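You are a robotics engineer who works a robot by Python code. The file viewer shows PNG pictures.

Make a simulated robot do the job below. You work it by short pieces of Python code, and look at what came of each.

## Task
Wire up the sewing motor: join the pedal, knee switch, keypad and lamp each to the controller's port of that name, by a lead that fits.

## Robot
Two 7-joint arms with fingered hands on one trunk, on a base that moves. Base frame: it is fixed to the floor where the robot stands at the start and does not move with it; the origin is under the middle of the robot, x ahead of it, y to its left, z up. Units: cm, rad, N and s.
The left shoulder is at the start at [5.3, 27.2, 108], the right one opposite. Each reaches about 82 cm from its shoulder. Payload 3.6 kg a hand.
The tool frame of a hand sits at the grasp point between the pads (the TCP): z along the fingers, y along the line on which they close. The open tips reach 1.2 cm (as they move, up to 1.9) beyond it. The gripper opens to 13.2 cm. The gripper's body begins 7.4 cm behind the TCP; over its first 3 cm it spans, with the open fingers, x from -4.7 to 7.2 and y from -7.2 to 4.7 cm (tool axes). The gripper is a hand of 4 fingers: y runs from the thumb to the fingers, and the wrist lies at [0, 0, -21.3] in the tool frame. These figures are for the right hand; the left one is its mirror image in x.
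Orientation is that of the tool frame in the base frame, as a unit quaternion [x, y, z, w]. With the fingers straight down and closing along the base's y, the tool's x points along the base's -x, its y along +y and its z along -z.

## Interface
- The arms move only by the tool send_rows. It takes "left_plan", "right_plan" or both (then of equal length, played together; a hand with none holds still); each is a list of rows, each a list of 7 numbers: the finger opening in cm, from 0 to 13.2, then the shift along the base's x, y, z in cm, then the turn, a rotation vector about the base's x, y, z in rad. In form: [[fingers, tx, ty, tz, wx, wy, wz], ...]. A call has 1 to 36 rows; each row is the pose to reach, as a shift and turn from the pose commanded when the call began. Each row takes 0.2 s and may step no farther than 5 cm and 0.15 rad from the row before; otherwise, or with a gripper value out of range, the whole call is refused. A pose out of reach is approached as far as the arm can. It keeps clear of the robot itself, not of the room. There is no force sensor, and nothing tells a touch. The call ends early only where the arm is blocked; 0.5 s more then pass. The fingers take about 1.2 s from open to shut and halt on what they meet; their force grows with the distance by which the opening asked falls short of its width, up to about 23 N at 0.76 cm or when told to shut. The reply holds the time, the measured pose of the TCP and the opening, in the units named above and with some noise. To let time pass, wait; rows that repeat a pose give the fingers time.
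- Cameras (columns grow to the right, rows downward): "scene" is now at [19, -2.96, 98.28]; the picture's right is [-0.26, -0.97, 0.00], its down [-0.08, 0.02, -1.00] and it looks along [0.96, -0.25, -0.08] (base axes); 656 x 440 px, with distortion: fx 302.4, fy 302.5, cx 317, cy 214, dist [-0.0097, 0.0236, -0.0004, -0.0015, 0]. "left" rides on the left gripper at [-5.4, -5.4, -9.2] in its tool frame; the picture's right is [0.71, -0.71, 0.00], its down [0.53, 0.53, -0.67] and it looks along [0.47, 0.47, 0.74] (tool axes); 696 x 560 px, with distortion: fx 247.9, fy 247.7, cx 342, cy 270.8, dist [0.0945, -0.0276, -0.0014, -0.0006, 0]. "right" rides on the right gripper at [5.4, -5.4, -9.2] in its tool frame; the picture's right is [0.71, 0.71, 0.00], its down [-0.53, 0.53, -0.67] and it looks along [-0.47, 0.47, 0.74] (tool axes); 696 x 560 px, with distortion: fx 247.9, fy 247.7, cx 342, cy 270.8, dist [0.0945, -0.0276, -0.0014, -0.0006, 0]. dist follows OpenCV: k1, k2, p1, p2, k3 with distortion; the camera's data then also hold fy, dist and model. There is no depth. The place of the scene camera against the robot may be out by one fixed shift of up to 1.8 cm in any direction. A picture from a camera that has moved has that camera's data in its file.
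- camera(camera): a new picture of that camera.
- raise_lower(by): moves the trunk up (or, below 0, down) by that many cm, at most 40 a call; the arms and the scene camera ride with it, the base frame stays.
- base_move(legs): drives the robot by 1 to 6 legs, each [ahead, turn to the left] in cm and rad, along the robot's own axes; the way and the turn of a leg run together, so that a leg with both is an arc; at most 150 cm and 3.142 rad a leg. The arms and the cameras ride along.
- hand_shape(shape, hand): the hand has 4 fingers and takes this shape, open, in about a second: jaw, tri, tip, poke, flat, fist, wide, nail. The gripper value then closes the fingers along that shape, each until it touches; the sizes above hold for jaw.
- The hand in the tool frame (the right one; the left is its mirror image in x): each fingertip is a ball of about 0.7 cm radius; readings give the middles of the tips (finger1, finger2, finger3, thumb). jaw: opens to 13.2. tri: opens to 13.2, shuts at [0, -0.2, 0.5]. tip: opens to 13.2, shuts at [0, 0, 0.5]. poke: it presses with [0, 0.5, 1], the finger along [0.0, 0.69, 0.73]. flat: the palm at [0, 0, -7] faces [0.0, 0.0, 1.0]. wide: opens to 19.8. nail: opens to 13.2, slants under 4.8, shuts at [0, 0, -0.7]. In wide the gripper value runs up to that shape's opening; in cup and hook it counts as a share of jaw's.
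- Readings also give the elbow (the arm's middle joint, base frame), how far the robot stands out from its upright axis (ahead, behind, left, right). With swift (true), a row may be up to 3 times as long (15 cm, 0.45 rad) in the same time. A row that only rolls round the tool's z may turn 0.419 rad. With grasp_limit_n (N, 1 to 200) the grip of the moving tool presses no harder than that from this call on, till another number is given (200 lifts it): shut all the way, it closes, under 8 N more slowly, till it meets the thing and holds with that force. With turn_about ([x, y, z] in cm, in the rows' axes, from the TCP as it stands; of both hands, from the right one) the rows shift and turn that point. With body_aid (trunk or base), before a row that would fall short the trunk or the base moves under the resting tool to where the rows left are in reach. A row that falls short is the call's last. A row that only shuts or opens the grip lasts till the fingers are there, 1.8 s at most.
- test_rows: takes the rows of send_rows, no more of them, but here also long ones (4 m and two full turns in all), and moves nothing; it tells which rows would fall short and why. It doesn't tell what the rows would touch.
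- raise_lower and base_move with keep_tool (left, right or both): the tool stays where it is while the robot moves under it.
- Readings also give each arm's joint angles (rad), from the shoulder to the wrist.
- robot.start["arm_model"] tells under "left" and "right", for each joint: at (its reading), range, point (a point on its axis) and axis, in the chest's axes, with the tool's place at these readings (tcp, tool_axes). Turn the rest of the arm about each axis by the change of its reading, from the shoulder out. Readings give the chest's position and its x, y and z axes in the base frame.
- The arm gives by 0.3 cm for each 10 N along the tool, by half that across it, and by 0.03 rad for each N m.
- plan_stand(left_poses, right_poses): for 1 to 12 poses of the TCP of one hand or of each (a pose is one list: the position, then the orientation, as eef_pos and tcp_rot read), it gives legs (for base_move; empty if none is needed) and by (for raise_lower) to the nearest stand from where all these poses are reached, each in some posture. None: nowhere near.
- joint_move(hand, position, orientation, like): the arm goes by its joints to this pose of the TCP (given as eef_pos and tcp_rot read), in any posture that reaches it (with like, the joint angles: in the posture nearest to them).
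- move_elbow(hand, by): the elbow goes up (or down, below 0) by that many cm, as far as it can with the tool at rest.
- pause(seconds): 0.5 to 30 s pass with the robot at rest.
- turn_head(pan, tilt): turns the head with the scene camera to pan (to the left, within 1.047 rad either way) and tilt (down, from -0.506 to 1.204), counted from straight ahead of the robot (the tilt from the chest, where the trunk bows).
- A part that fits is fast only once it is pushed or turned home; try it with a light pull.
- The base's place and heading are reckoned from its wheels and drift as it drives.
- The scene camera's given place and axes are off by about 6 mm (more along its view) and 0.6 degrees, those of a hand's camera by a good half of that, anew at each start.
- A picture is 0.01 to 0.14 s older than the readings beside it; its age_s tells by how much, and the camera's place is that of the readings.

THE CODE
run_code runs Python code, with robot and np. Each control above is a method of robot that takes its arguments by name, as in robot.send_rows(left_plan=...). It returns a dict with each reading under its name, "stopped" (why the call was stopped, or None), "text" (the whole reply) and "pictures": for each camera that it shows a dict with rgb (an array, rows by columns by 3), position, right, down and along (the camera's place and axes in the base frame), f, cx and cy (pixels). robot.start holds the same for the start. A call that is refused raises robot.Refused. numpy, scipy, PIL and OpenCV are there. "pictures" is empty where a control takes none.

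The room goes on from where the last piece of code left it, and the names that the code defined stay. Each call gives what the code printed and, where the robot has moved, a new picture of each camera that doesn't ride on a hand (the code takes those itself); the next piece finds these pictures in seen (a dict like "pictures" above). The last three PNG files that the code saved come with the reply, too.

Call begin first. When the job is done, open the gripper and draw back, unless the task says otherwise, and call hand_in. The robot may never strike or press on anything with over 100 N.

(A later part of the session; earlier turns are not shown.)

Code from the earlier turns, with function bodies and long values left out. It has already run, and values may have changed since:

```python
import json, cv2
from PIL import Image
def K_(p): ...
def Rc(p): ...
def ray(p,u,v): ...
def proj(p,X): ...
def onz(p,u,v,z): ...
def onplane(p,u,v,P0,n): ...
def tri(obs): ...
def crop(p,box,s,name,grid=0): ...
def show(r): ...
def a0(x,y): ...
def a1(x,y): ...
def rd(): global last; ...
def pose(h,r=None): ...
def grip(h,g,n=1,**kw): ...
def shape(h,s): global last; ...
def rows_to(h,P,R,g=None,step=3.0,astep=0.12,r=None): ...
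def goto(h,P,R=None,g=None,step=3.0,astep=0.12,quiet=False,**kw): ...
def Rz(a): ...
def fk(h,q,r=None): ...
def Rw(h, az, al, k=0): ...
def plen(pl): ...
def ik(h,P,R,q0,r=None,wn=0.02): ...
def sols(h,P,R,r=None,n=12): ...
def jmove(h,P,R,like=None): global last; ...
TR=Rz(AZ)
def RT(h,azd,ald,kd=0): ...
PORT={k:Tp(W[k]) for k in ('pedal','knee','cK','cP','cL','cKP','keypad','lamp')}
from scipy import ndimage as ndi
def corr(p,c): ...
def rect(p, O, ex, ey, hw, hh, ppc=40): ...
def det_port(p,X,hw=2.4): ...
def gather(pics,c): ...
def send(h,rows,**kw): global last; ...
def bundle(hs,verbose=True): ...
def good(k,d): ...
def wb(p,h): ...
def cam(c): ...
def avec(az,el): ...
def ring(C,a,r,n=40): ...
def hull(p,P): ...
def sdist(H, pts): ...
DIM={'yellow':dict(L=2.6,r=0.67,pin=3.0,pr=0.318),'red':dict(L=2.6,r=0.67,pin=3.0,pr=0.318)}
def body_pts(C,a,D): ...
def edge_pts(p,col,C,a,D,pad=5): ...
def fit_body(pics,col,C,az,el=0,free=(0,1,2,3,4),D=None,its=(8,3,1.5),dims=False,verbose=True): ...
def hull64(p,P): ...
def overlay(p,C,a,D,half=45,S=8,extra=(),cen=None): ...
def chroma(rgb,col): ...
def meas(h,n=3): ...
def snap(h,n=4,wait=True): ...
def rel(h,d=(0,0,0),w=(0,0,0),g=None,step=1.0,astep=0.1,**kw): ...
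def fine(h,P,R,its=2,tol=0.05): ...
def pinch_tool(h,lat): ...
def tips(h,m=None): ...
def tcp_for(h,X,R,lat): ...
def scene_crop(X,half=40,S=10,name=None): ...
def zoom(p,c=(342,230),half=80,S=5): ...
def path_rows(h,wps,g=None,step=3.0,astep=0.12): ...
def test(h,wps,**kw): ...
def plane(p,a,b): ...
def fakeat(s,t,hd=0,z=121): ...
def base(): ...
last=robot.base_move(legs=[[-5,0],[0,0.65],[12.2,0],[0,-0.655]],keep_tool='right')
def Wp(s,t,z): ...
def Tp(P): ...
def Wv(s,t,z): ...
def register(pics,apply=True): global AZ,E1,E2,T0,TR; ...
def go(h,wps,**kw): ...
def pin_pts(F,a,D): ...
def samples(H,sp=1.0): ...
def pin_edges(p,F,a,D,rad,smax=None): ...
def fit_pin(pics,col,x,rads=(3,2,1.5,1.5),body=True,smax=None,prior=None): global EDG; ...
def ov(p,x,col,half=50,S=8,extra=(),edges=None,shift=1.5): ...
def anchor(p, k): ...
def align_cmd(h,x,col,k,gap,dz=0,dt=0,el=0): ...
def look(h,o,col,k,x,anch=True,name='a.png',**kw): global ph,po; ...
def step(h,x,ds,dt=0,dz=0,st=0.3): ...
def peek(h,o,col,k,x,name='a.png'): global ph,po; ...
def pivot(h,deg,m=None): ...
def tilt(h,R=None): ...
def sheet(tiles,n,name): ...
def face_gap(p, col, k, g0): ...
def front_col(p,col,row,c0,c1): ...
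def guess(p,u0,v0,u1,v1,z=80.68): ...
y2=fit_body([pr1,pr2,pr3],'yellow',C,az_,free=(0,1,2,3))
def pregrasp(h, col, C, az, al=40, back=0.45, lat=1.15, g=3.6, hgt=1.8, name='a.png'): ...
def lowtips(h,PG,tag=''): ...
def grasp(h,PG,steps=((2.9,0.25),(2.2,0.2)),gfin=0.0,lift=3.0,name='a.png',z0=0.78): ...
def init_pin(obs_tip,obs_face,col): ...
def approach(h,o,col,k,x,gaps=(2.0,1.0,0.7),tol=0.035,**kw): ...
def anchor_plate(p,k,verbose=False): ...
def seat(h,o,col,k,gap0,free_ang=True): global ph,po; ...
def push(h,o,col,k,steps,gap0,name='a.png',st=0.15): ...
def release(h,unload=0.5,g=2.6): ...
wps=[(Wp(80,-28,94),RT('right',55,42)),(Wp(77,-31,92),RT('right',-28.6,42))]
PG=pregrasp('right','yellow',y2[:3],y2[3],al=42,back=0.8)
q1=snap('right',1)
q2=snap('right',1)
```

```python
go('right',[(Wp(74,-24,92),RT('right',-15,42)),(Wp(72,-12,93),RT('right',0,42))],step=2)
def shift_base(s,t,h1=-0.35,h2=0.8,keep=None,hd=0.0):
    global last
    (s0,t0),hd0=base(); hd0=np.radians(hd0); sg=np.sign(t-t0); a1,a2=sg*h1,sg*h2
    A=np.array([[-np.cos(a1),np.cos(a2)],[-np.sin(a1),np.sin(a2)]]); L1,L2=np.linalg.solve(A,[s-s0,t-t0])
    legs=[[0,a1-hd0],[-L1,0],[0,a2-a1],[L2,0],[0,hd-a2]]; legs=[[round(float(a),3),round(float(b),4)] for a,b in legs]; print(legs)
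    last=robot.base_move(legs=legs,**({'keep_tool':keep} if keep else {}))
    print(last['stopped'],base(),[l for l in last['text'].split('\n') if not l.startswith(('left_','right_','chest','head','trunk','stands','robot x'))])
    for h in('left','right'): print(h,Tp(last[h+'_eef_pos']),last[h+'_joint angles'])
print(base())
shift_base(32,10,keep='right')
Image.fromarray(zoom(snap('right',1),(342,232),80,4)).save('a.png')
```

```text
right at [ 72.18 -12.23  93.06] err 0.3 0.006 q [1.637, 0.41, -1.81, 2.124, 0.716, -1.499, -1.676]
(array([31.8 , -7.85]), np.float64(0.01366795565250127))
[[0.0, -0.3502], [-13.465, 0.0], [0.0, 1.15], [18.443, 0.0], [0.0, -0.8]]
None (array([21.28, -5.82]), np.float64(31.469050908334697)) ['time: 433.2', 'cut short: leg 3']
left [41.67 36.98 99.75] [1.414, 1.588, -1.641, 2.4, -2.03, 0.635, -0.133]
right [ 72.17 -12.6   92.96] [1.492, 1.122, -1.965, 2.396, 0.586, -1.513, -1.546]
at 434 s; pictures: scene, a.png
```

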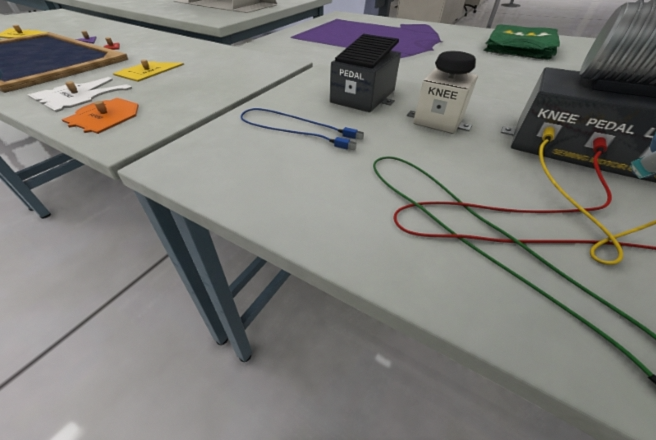

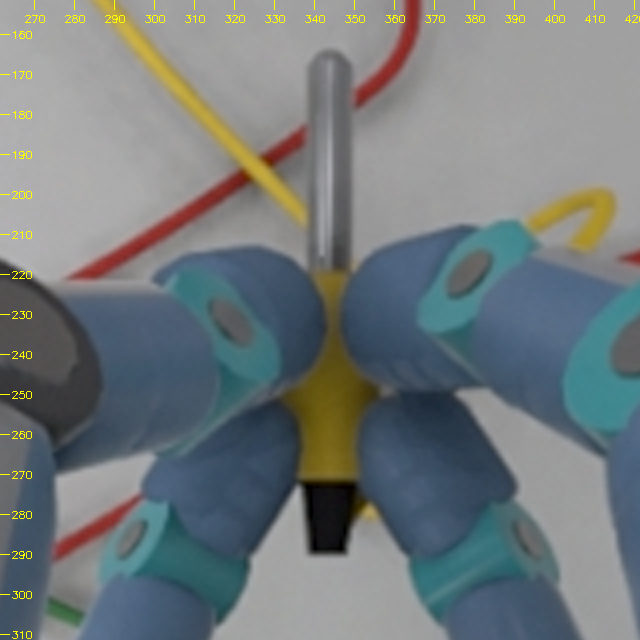

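```python
print(last['right_fingertips'],last['right_finger_gap'])
def bm(legs,keep=None):
    global last
    last=robot.base_move(legs=[[float(a),float(b)] for a,b in legs],**({'keep_tool':keep} if keep else {}))
    b=base(); print('base',b[0],round(b[1],1),last['stopped'],[l for l in last['text'].split('\n') if not l.startswith(('left_','right_','chest','head','trunk','stands','robot x','time'))],'L',Tp(last['left_eef_pos']),'R',Tp(last['right_eef_pos']))
def turn_to(deg,keep=None): bm([[0,np.radians(deg-base()[1])]],keep)
bm([[11.5,0]])
turn_to(-22,'right')
bm([[-13,0]])
turn_to(21,'right')
(s0,t0),_=base(); bm([[(32-s0)/np.cos(np.radians(21)),0]])
turn_to(0,'right')
print(last['right_fingertips'],last['right_finger_gap'],last['right_joint angles'])
Image.fromarray(zoom(snap('right',1),(342,232),80,4)).save('a.png')
```

```text
[[1.15, 0.07, 0.5], [0.0, 1.37, 0.58], [-1.46, -0.03, 0.56], [-0.07, -1.14, 0.57]] 0.92
base [30.55  0.44] 31.1 None [] L [51.56 43.02 99.79] R [81.79 -6.62 92.77]
base [32.1   5.06] -21.5 None [] L [77.04  9.85 99.67] R [81.42 -5.99 92.83]
base [19.64  9.26] -21.5 None [] L [65.   14.2  99.59] R [69.41 -1.77 92.6 ]
base [20.89  5.7 ] 20.9 None [] L [49.18 43.25 99.69] R [68.83 -1.67 92.63]
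base [31.46  9.72] 20.8 None [] L [60.07 47.42 99.6 ] R [79.57  2.45 92.61]
base [31.74 11.27] 0.0 None [] L [71.78 34.71 99.6 ] R [79.58  2.27 92.64]
[[1.15, 0.07, 0.5], [-0.01, 1.32, 0.59], [-1.46, -0.03, 0.56], [-0.07, -1.14, 0.57]] 0.92 [1.592, 0.602, -1.822, 2.004, 0.672, -1.288, -1.881]
at 466 s; pictures: scene, a.png
```

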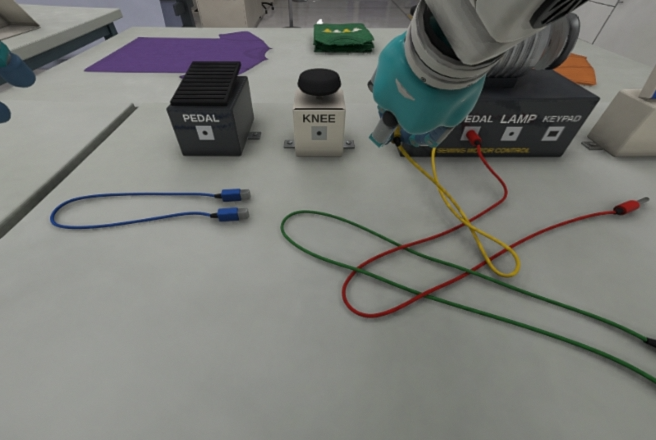

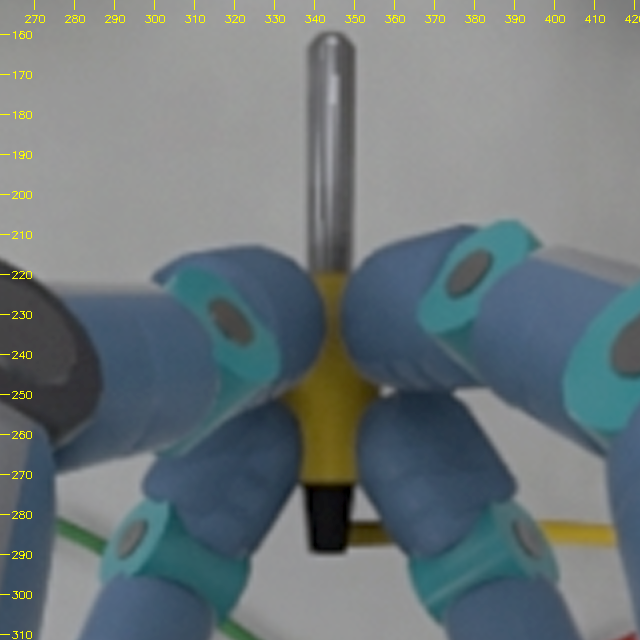

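```python
go('right',[(Wp(78,10,90),RT('right',0,42))],step=1.5)
pa=snap('right')
go('left',[(Wp(76,27,94),RT('left',-45,40)),(Wp(80,25,91),RT('left',-65,48))],step=2)
pb=snap('left')
register([pa,pb])
go('right',[(Wp(82,11.85,86.5),RT('right',0,38))],step=1.5)
go('left',[(Wp(84,23,87),RT('left',-70,52))],step=1.5)
po=snap('left'); ph=snap('right',wait=False)
register([pa,pb,po,ph])
sheet([po['rgb'],ph['rgb']],2,'a.png')
```

```text
right at [78.18 10.02 90.07] err 0.19 0.006 q [1.562, 0.339, -1.792, 1.822, 0.693, -1.356, -1.843]
left at [79.79 25.11 91.05] err 0.24 0.002 q [1.504, 1.009, -2.009, 1.854, -1.99, 0.009, -0.436]
register 3 ports ['knee', 'pedal'] shift [0.243, -1.066] turn -0.01 rms 1.08
register 4 ports ['knee', 'pedal'] shift [0.013, -0.032] turn -0.0016 rms 0.9
right at [81.9  11.94 86.58] err 0.16 0.003 q [1.496, 0.278, -1.799, 1.559, 0.747, -1.189, -1.976]
left at [84.06 23.04 87.15] err 0.17 0.005 q [1.573, 0.703, -2.281, 1.484, -2.073, -0.389, -0.229]
register 7 ports ['knee', 'pedal'] shift [0.014, -0.009] turn -0.0005 rms 1.08
register 7 ports ['knee', 'pedal'] shift [0.0, 0.0] turn 0.0 rms 1.05
at 474 s; pictures: scene, a.png
```

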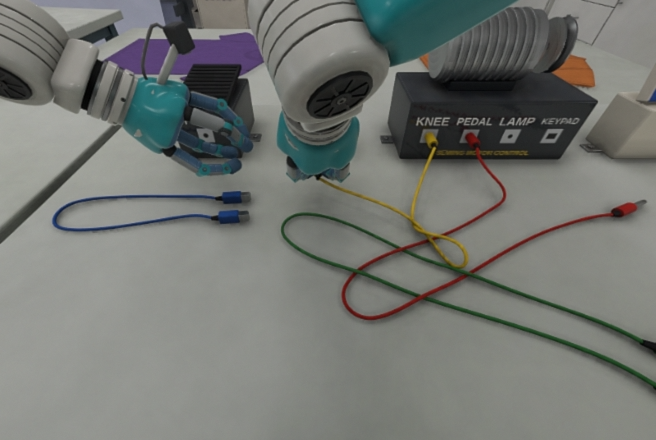

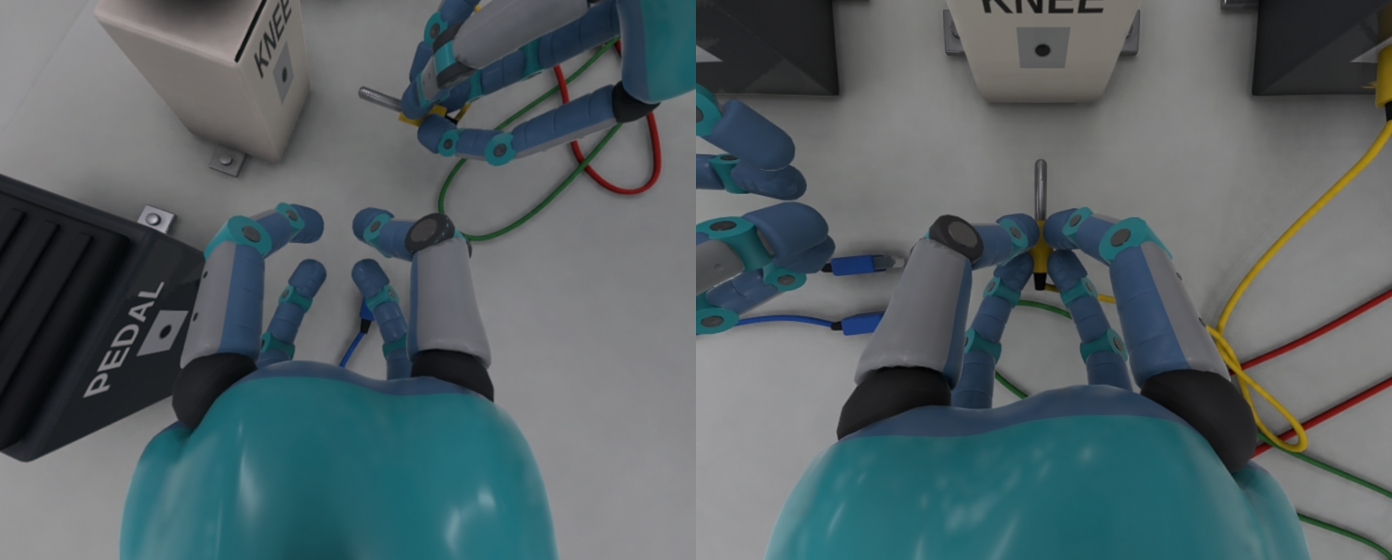

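```python
def edge_pts(p,col,C,a,D,pad=5):
    H=hull(p,body_pts(C,a,D)); x0,y0=np.maximum(H.min(0)-12,0).astype(int); x1,y1=(H.max(0)+12).astype(int)
    sub=p['rgb'][y0:y1,x0:x1]
    if sub.shape[0]<10 or sub.shape[1]<10: return np.zeros((0,2))
    S=4; big=cv2.resize(sub,None,fx=S,fy=S,interpolation=cv2.INTER_CUBIC); ch=chroma(big,col)
    top=np.percentile(ch,99.5)
    if top<25: return np.zeros((0,2))
    mx=np.percentile(ch[ch>0.5*top],70); th=0.47*mx
    if col=='blue': th=0.62*mx
    m=(ch>th).astype(np.uint8)
    cs,_=cv2.findContours(m,cv2.RETR_EXTERNAL,cv2.CHAIN_APPROX_NONE)
    if not cs: return np.zeros((0,2))
    f=big.astype(np.float32); occ=((f[...,2]-f[...,0])>18)&(ch<0.2*mx) if col!='blue' else np.zeros(m.shape,bool)
    occ=ndi.binary_dilation(occ,iterations=9)
    P=np.vstack([c[:,0,:] for c in cs]); P=P[~occ[P[:,1],P[:,0]]]
    P=P[(P[:,0]>1)&(P[:,1]>1)&(P[:,0]<m.shape[1]-2)&(P[:,1]<m.shape[0]-2)]
    P=(P+.5)/S-.5+[x0,y0]; P=P[np.abs(sdist(H,P))<pad]
    return P[::2]
x=init_pin([(po,359.5,91),(ph,345,159.5)],[(po,403,106),(ph,344.5,220)],'yellow')
x=look('right','left','yellow','knee',x,rads=(4,3,2,1.5))
```

```text
[86.67 11.82 85.12] [array([-0.6, -0.5]), array([-0.1,  1. ])] [83.72 11.84 85.05] [array([-0.9, -0.5]), array([-0.1,  1.3])]
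  anchor knee left shift [0.009, 0.023, -0.016] w,h 0.63 0.63
  anchor knee right shift [-0.0, 0.094, -0.002] w,h 0.64 0.63
pin: face [83.706, 11.947, 85.012] tip [86.701, 11.936, 85.182] az -0.21 el 3.24 med 0.28 [95, 126] [38, 30]
  tip - port [-5.309, 0.09, 0.742]
at 475 s; pictures: scene, a.png
```

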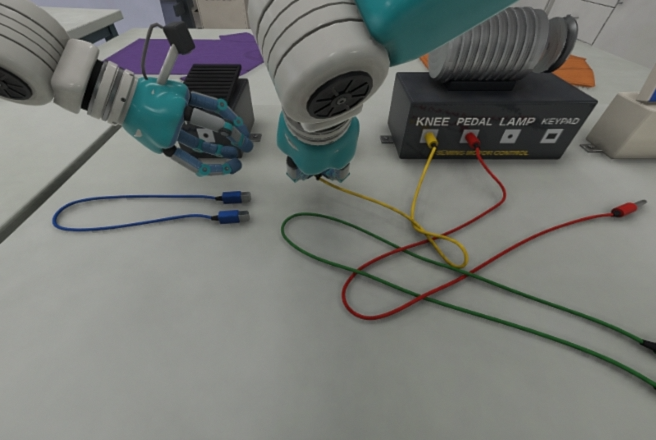

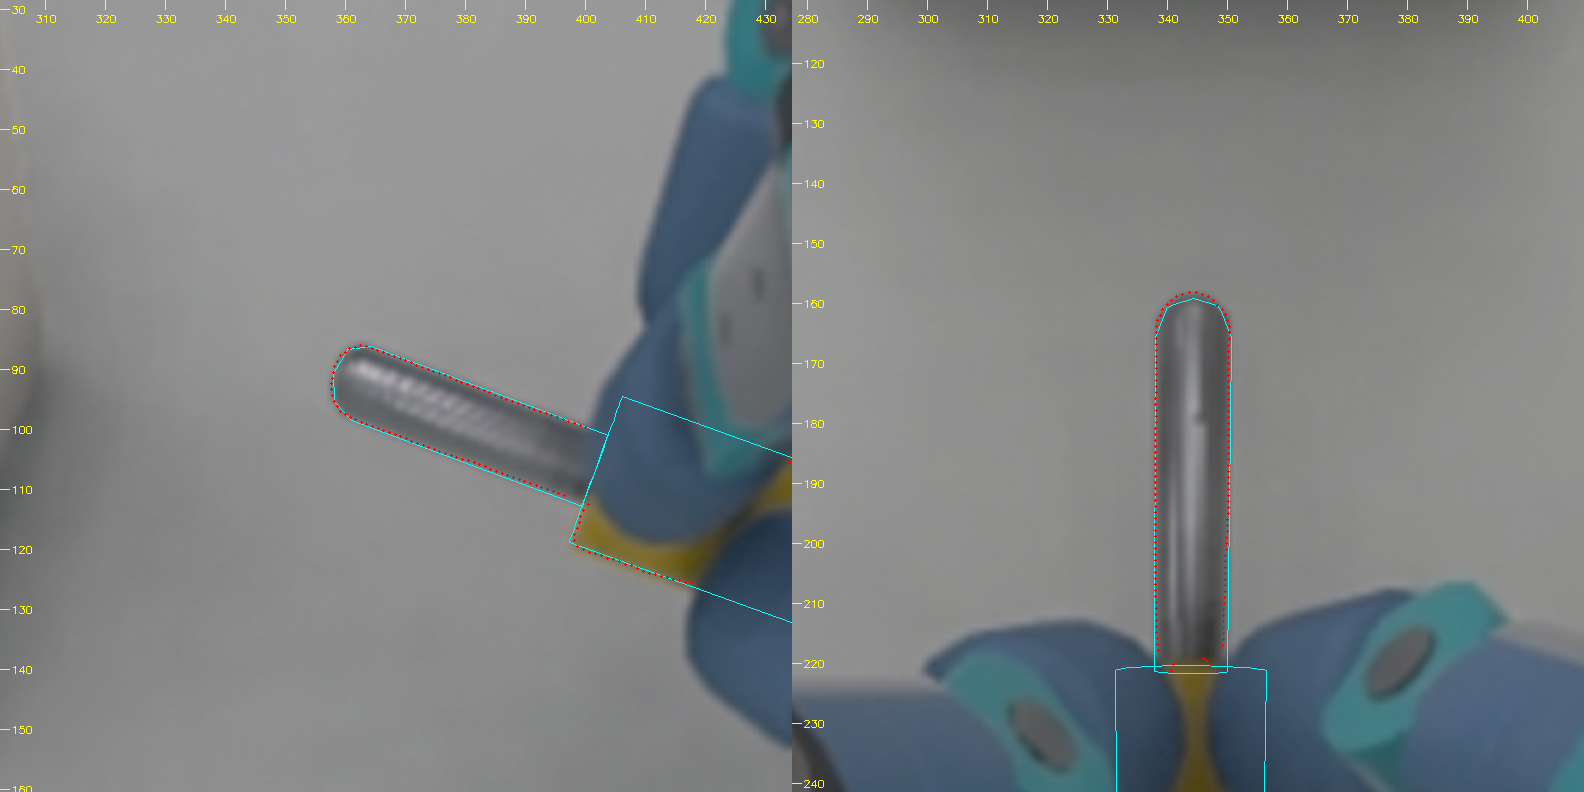

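```python
x=approach('right','left','yellow','knee',x)
```

```text
anchor knee left shift [0.007, 0.02, -0.015] w,h 0.64 0.63
  anchor knee right shift [-0.005, -0.002, -0.002] w,h 0.64 0.63
pin: face [86.991, 11.957, 84.547] tip [89.991, 11.949, 84.521] az -0.15 el -0.49 med 0.35 [76, 117] [34, 29]
  tip - port [-2.019, 0.103, 0.081]
  anchor knee left shift [0.009, 0.016, -0.01] w,h 0.63 0.61
  anchor knee right shift [0.063, 0.001, 0.024] w,h 0.62 0.65
pin: face [87.994, 11.756, 84.411] tip [90.993, 11.796, 84.439] az 0.77 el 0.52 med 0.29 [71, 105] [39, 30]
  tip - port [-1.017, -0.05, -0.001]
  anchor knee left shift [0.008, 0.021, -0.015] w,h 0.63 0.62
  anchor knee right shift [0.038, 0.01, 0.013] w,h 0.62 0.66
pin: face [88.319, 11.832, 84.356] tip [91.319, 11.845, 84.364] az 0.24 el 0.15 med 0.23 [67, 101] [34, 17]
  tip - port [-0.691, -0.001, -0.076]
  anchor knee left shift [0.008, 0.021, -0.014] w,h 0.63 0.62
  anchor knee right shift [0.066, 0.149, 0.022] w,h 0.62 0.66
pin: face [88.277, 11.833, 84.42] tip [91.277, 11.862, 84.453] az 0.55 el 0.62 med 0.26 [70, 106] [37, 30]
  tip - port [-0.733, 0.015, 0.013]
at 482 s; pictures: scene, a.png
```

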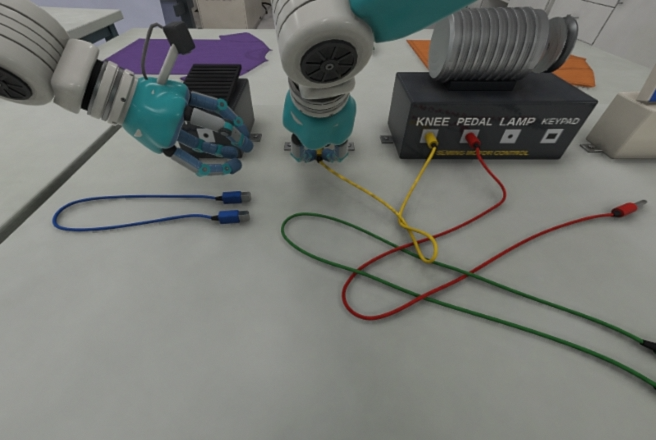

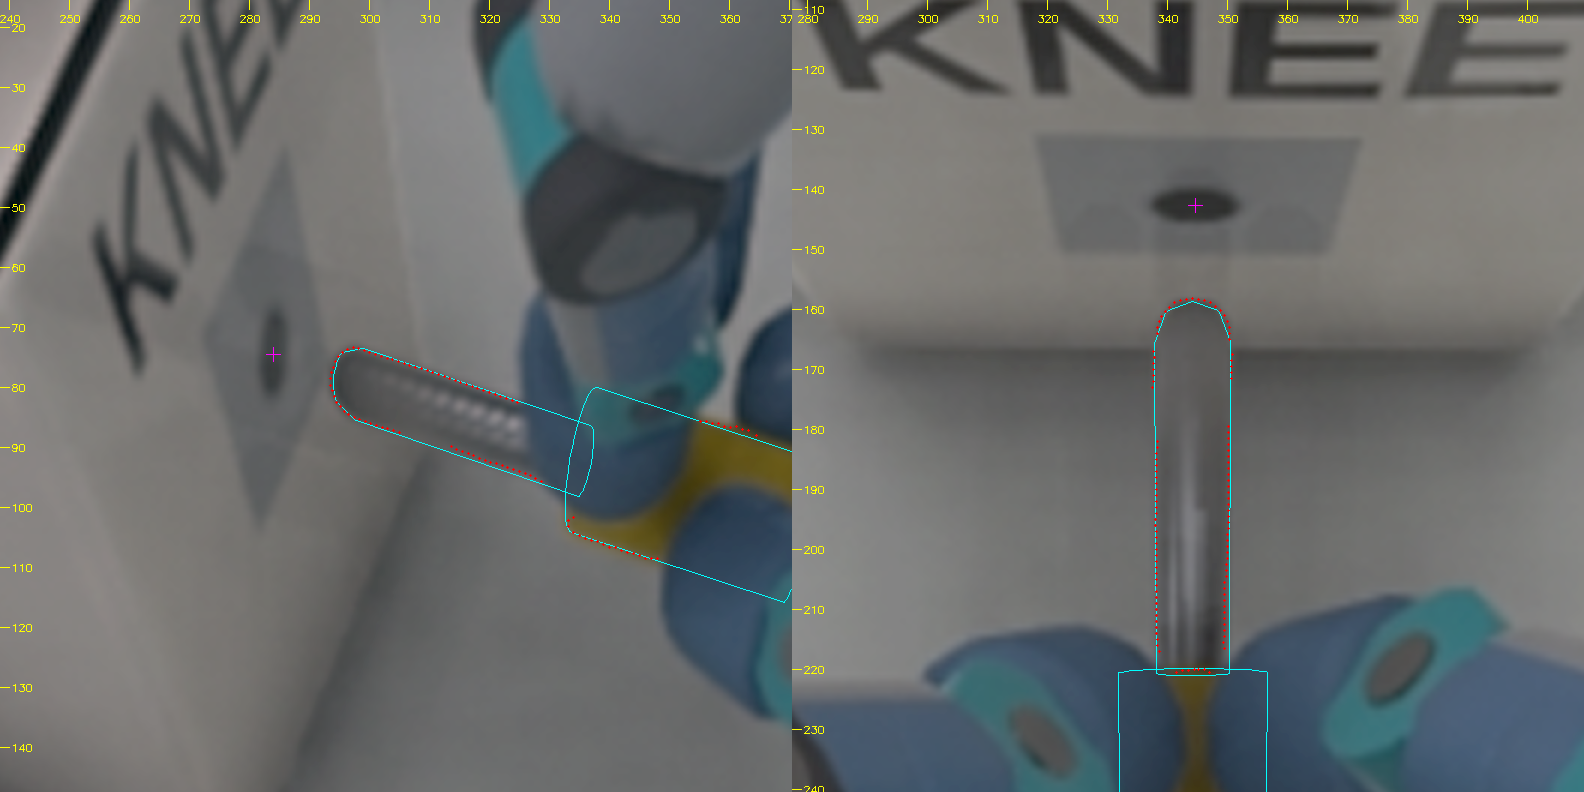

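```python
gap=push('right','left','yellow','knee',[1.3,0.6,0.5],3.35,st=0.2)
print(last['right_fingertips'])
```

```text
sent 1.3 hand [1.31 0.01 0.16] gap 2.46 tilt deg [ 1.1 -0.3]
sent 1.9 hand [1.81 0.09 0.06] gap 1.96 tilt deg [ 0.7 -0. ]
sent 2.4 hand [2.28 0.02 0.11] gap 1.59 tilt deg [-1.5 -3. ]
[[1.15, 0.07, 0.5], [0.0, 1.29, 0.59], [-1.46, -0.03, 0.56], [-0.07, -1.14, 0.57]]
at 490 s; pictures: scene, a.png
```

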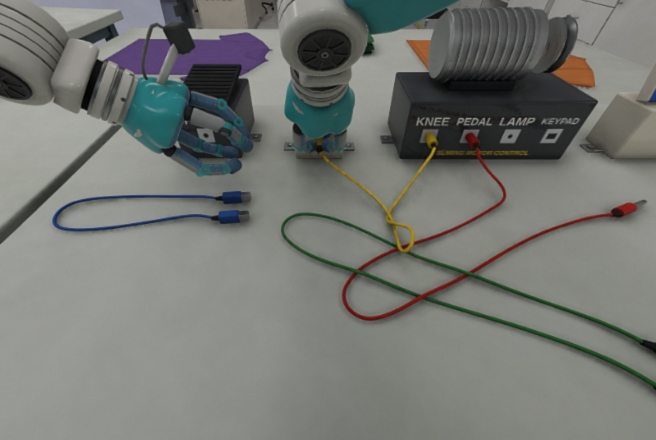

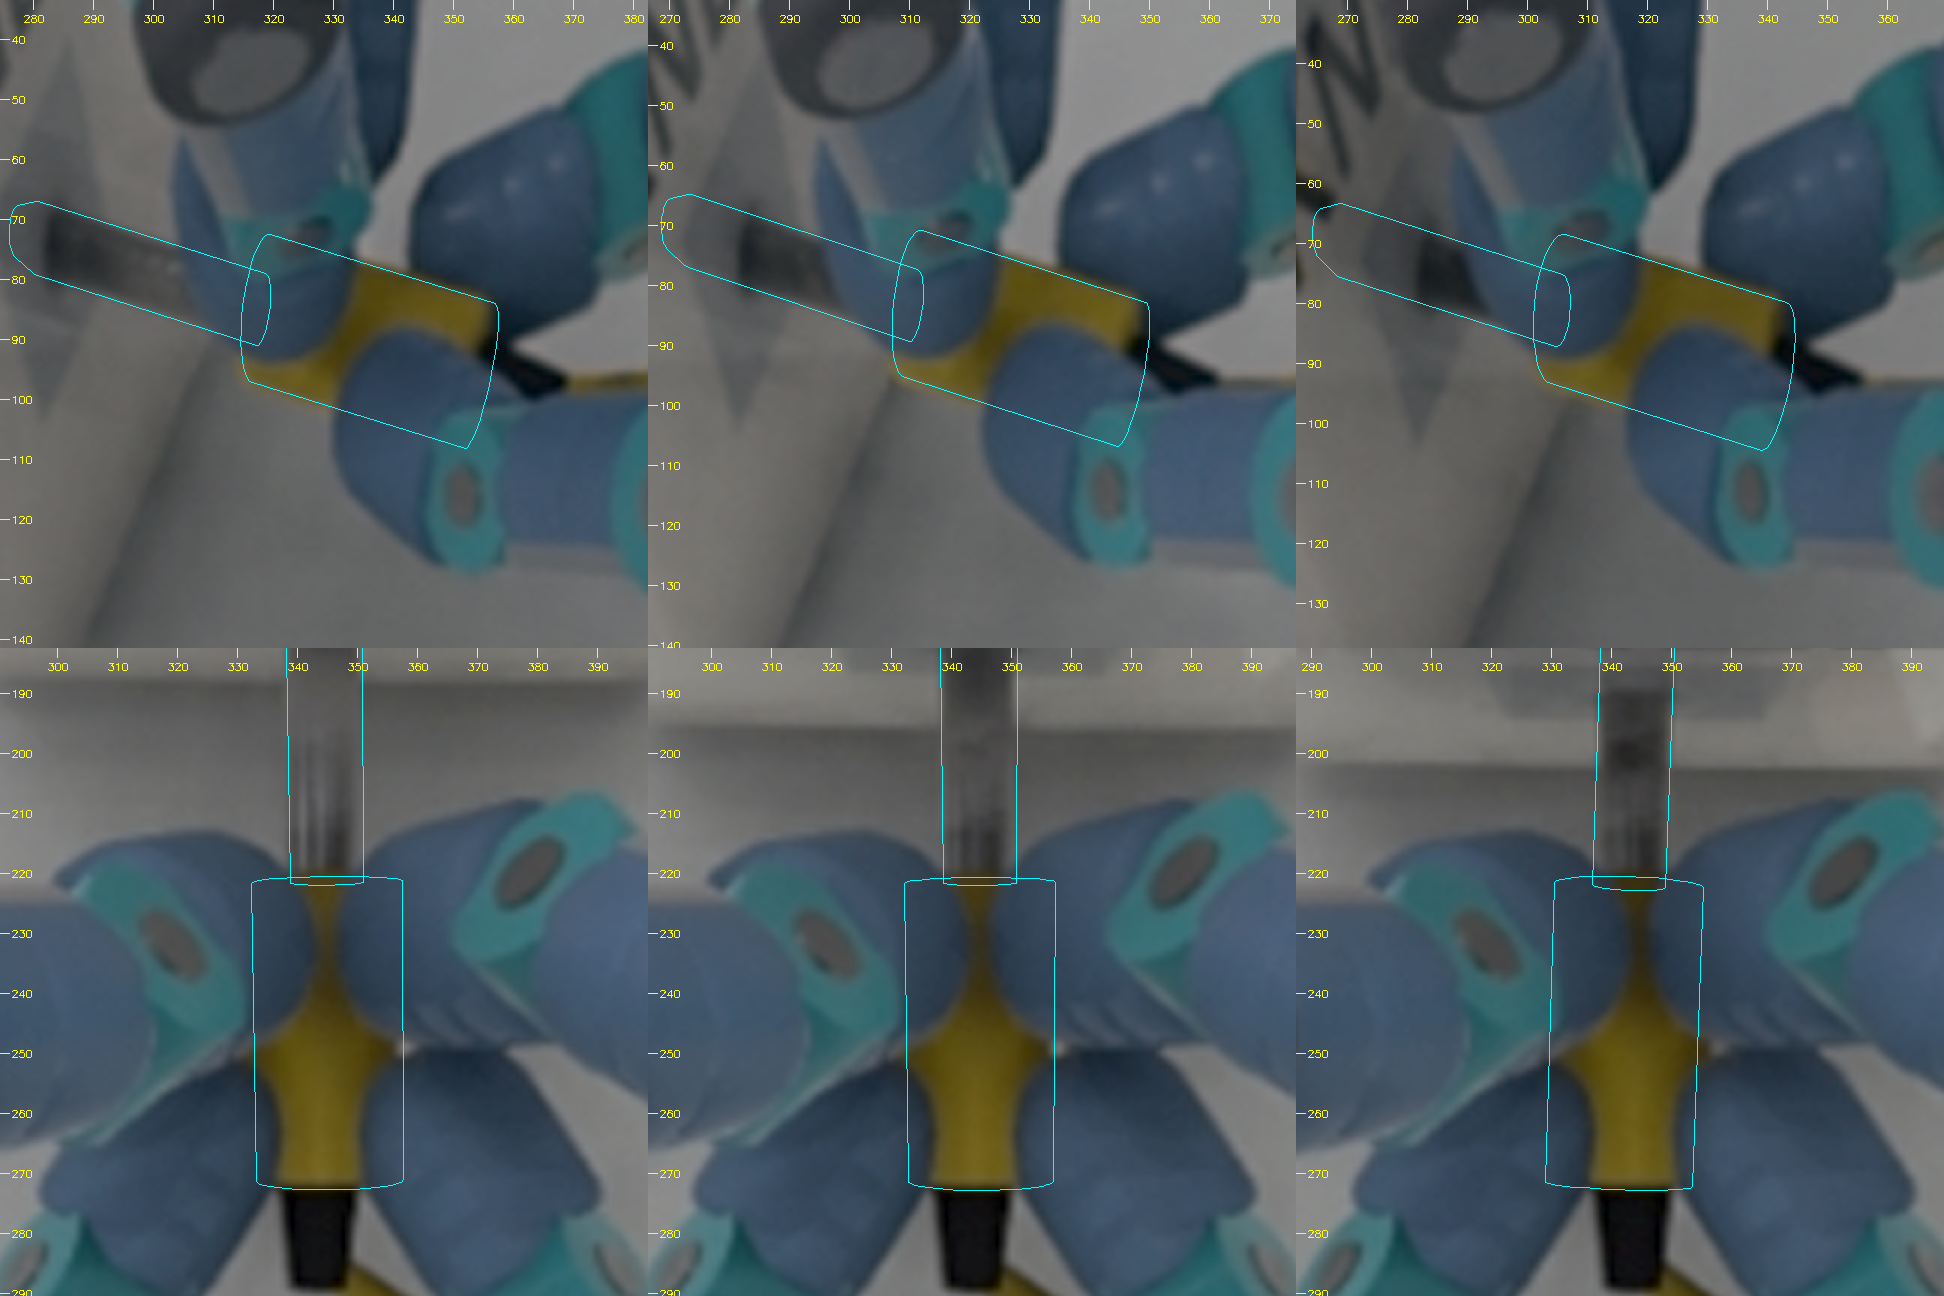

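```python
rel('right',Wv(0.2,0,-0.08))
gap=push('right','left','yellow','knee',[0.3,0.3],1.4)
print(last['right_fingertips'],tips('right'))
```

```text
sent 0.3 hand [0.11 0.09 0.05] gap 1.26 tilt deg [3.8 6.1]
sent 0.6 hand [-0.02  0.08  0.03] gap 1.14 tilt deg [4.2 5.3]
[[1.15, 0.07, 0.5], [0.01, 1.39, 0.55], [-1.46, -0.03, 0.56], [-0.07, -1.14, 0.57]] [[90.03 10.94 85.93]
 [88.63 10.8  84.9 ]
 [88.59 12.84 84.88]
 [90.06 12.66 85.87]]
at 497 s; pictures: scene, a.png
```

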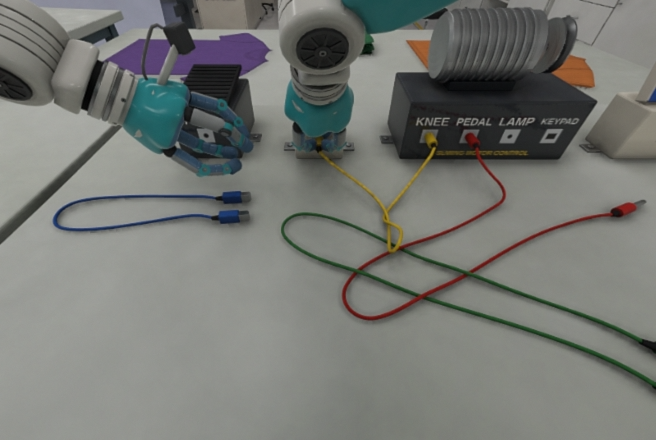

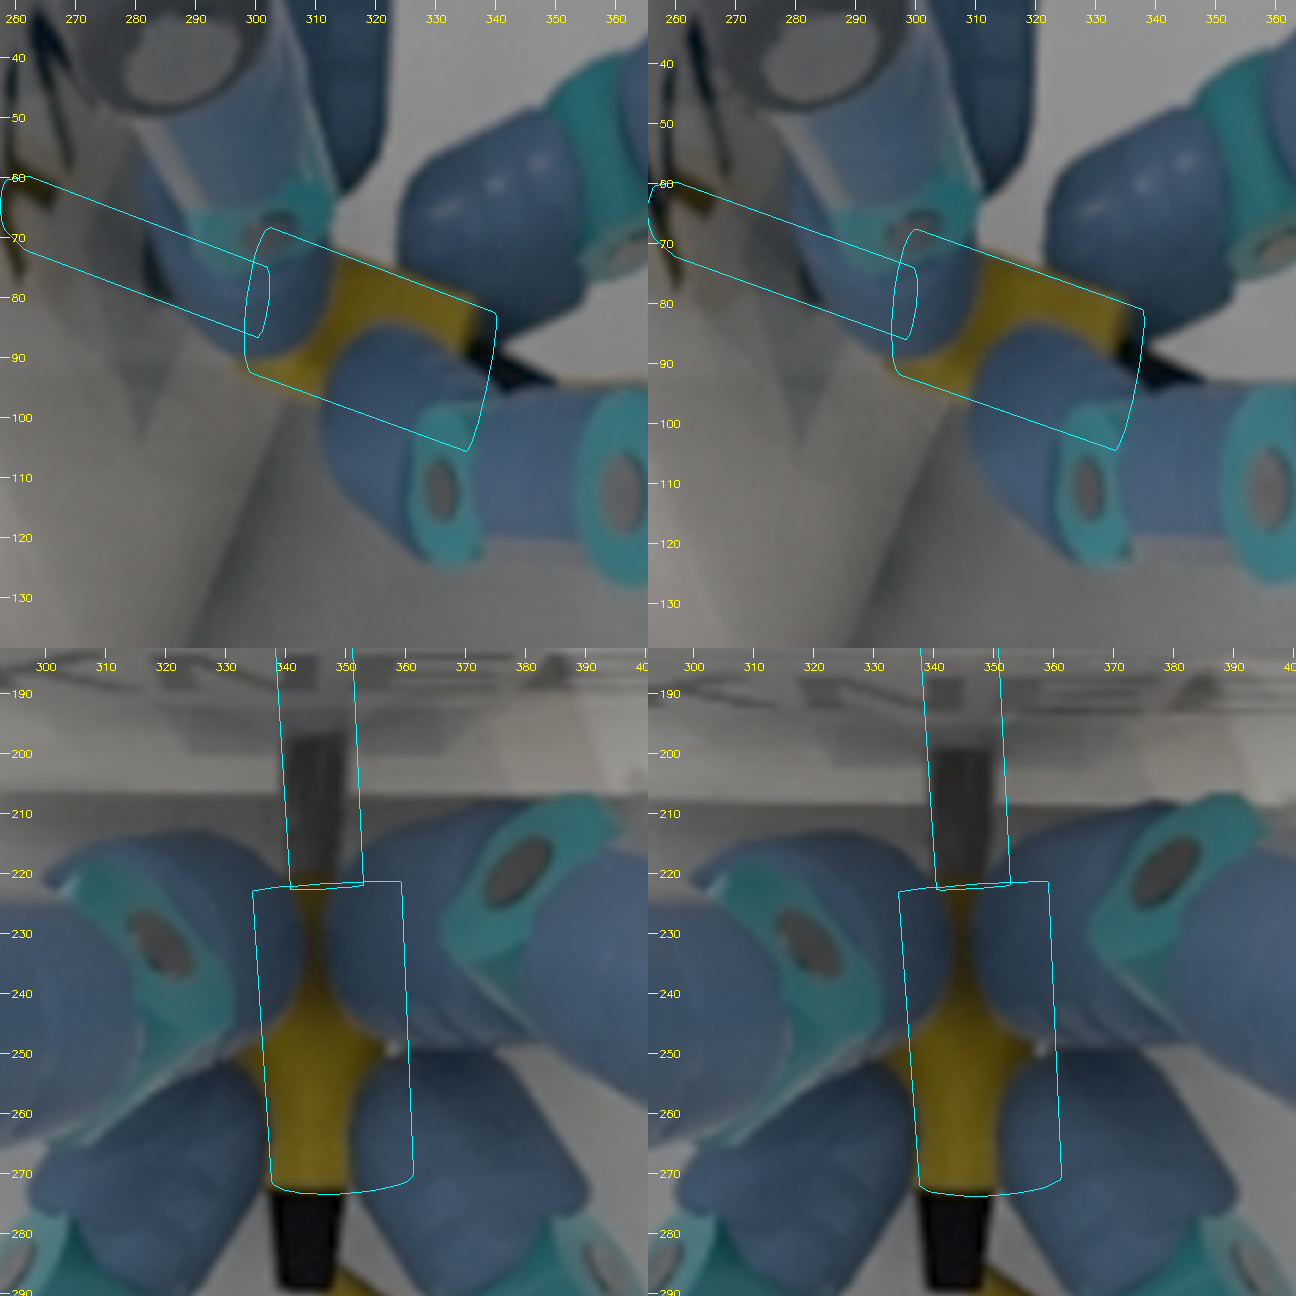

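```python
gap=push('right','left','yellow','knee',[0.2,0.2],1.1,st=0.1)
print(last['right_fingertips'],tips('right'))
```

```text
sent 0.2 hand [ 0.3  -0.01  0.09] gap 1.09 tilt deg [3.9 6.8]
sent 0.4 hand [ 0.67 -0.   -0.01] gap 0.9 tilt deg [-3.9 -1.8]
[[1.15, 0.07, 0.5], [-0.05, 1.31, 0.64], [-1.46, -0.03, 0.56], [-0.07, -1.14, 0.57]] [[90.7  10.93 85.92]
 [89.36 10.89 84.83]
 [89.26 12.84 84.87]
 [90.73 12.65 85.86]]
at 503 s; pictures: scene, a.png
```

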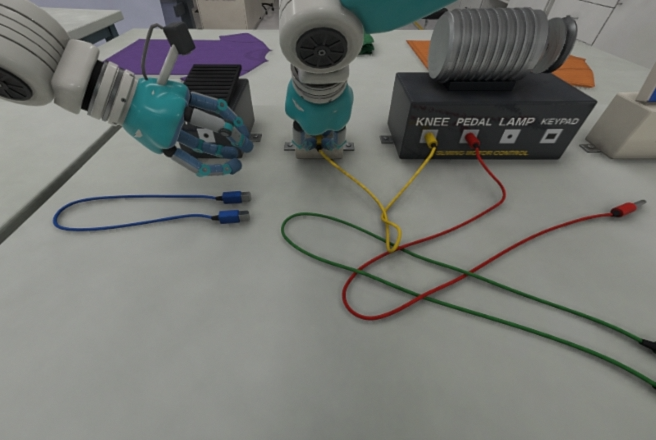

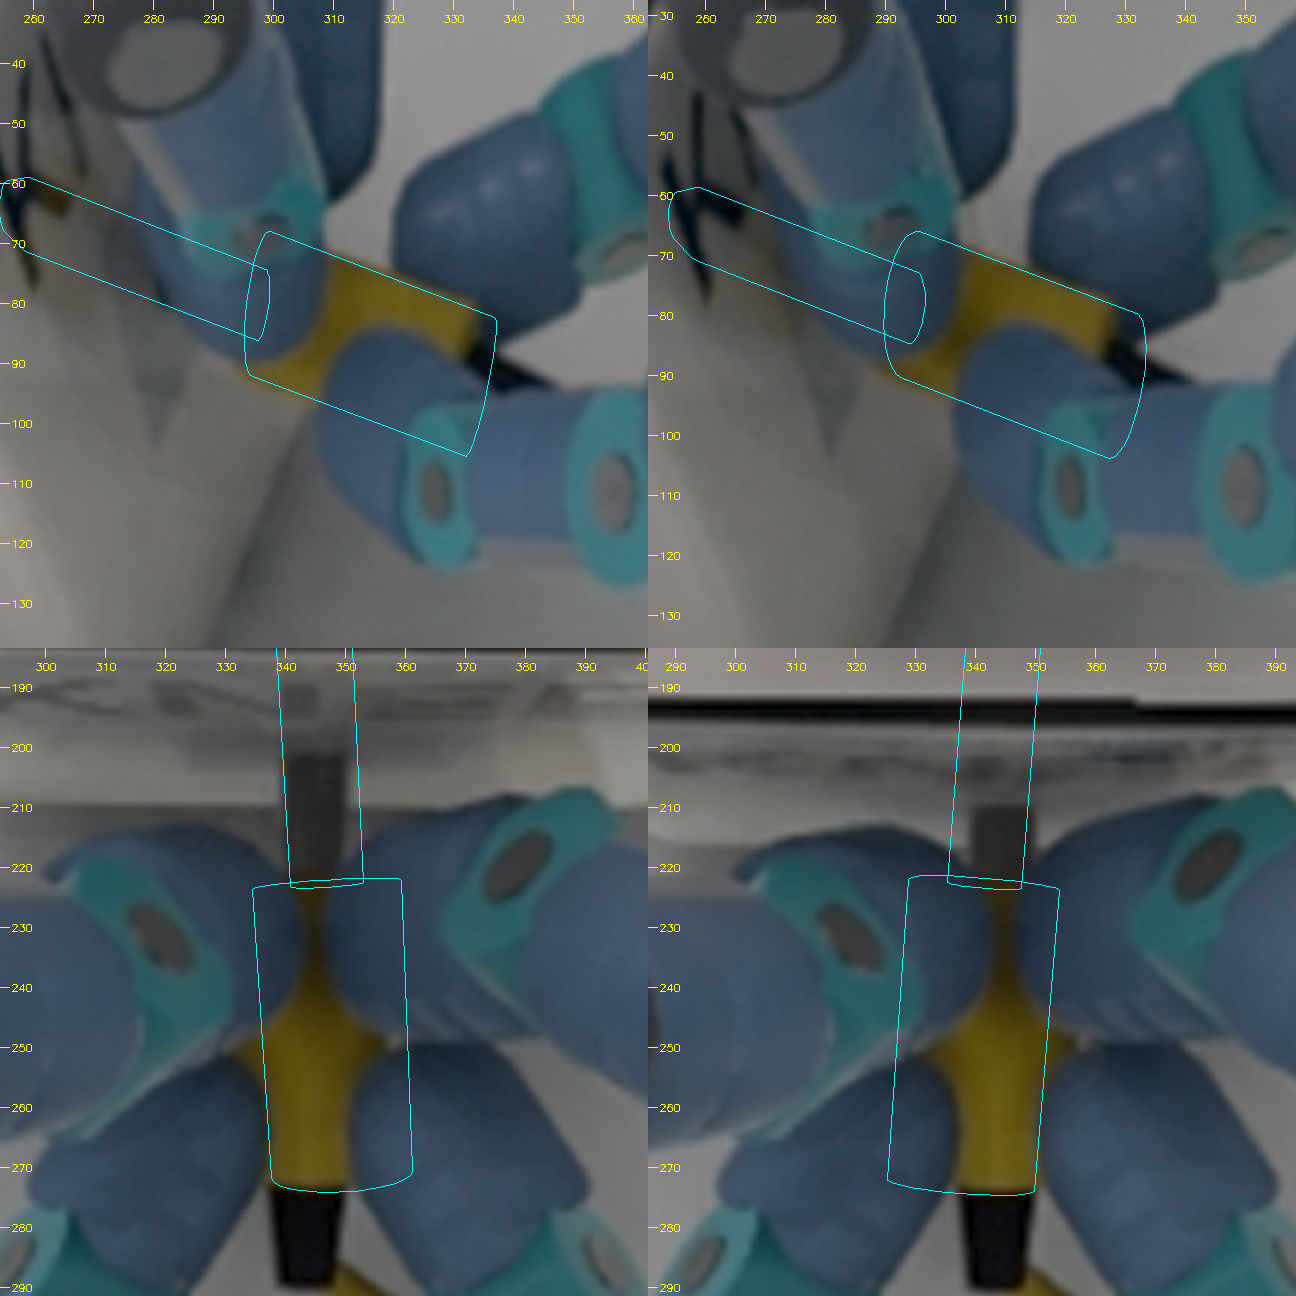

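```python
def let_go(h,unload=0.35,g1=2.6):
    rel(h,Wv(-unload,0,0),step=0.2)
    send(h,[[g1,0,0,0,0,0,0],[g1,*Wv(-0.3,0,0),0,0,0],[g1+0.4,*Wv(-0.8,0,0),0,0,0],[g1+0.8,*Wv(-1.4,0,0),0,0,0],[g1+0.8,*Wv(-2.0,0,0),0,0,0]])
def behind(h,o,col,k,gap,al=55,g=1.0,up=0.2,clear=0.95):
    D=DIM[col]; Rp=RT(h,0,al); Xq=Wp(PORT[k][0]-gap-D['L']-clear,PORT[k][1],PORT[k][2]+up); Pq=tcp_for(h,Xq,Rp,0.8)
    go(h,[(Pq,Rp)],step=0.5,astep=0.04)
    for it in range(2):
        p0=snap(h,2); p1=anchor_plate(p0,k); sh=p1['position']-p0['position']
        m=meas(h,1); d=Pq-(m[0]+sh); print('  offset',TR.inv().apply(d),'anchor',TR.inv().apply(sh))
        if np.linalg.norm(d)<0.1: break
        rel(h,d,step=0.3)
    grip(h,2.2); grip(h,g,n=2); m=meas(h,1); print(tips(h,m),m[2].ravel())
    y,im=seat(h,o,col,k,gap); print('gap',y); sheet(im,2,'a.png'); return y[0]
let_go('right')
y,im=seat('right','left','yellow','knee',0.7); print(y)
gap=behind('right','left','yellow','knee',y[0])
```

```text
[ 0.61 -0.02 -0.03]
right at [87.73 11.94 85.61] err 0.19 0.006 q [1.422, 0.194, -1.883, 1.367, 0.41, -1.19, -1.845]
  offset [ 0.16 -0.2  -0.01] anchor [-0.01  0.14 -0.01]
  offset [-0.08  0.16  0.03] anchor [-0.06  0.03 -0.04]
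[[88.94 11.14 86.11]
 [88.16 10.99 84.66]
 [88.1  12.66 84.7 ]
 [88.95 12.73 86.21]] [ 1.09 -0.05  0.46  0.05  1.21  0.66 -1.14  0.04  0.59  0.02 -1.23  0.42]
gap [ 0.57 -0.04  0.02]
at 514 s; pictures: scene, a.png
```

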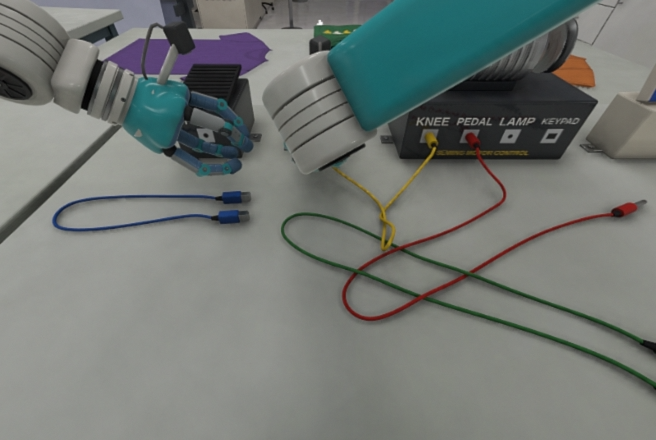

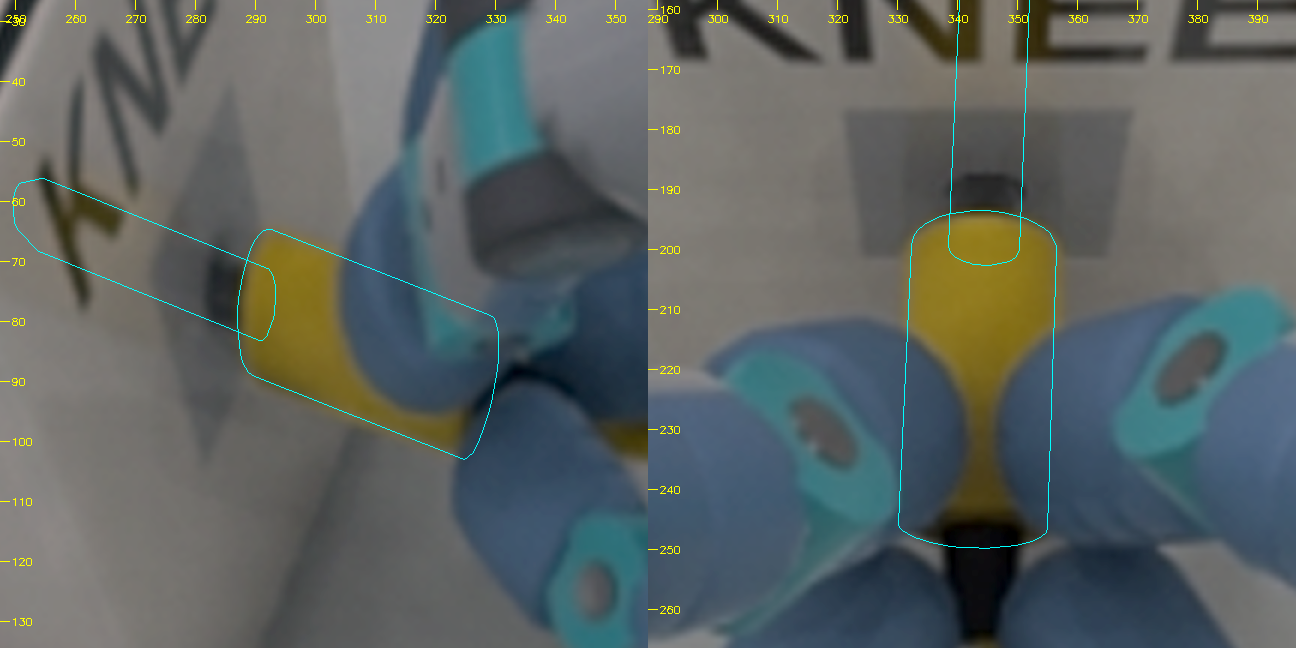

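```python
def push_home(h,o,col,k,gap,maxtot=2.0,ds=0.2,first=0.4,extra=1):
    m0=meas(h,2); tot=0; ims=[]; done=0
    while tot<maxtot:
        d=first if tot==0 else ds
        rel(h,Wv(d,0,0),step=0.1); tot+=d; m=meas(h,1)
        y,im=seat(h,o,col,k,max(gap-0.05,0)); gap=y[0]; ims.append(im); mv=Tp(m[0])-Tp(m0[0])
        print('sent',round(tot,2),'hand',mv,'gap',round(gap,2),'tilt',np.degrees(y[1:]).round(1))
        if gap<0.05:
            done+=1
            if done>extra: break
        if tot-mv[0]>0.9: print('lag large'); break
    sel=ims[-3:]; sheet([im[j] for j in range(len(sel[0])) for im in sel],len(sel),'a.png'); return gap
gap=push_home('right','left','yellow','knee',gap)
```

```text
sent 0.4 hand [ 0.22 -0.15 -0.11] gap 0.55 tilt [-2.   1.6]
sent 0.6 hand [ 0.12 -0.08  0.02] gap 0.58 tilt [-3.2  0.4]
sent 0.8 hand [ 0.38 -0.14 -0.16] gap 0.57 tilt [-2.8  1. ]
sent 1.0 hand [ 0.43 -0.1  -0.08] gap 0.56 tilt [-2.3  0.4]
sent 1.2 hand [ 0.53  0.1  -0.16] gap 0.51 tilt [-2.2  0.4]
sent 1.4 hand [ 0.63 -0.04 -0.09] gap 0.17 tilt [ 3.5 11.6]
sent 1.6 hand [ 0.8  -0.01 -0.08] gap -0.05 tilt [ 5.8 12.3]
sent 1.8 hand [ 0.95 -0.05 -0.19] gap -0.2 tilt [ 5.8 12.5]
at 529 s; pictures: scene, a.png
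```

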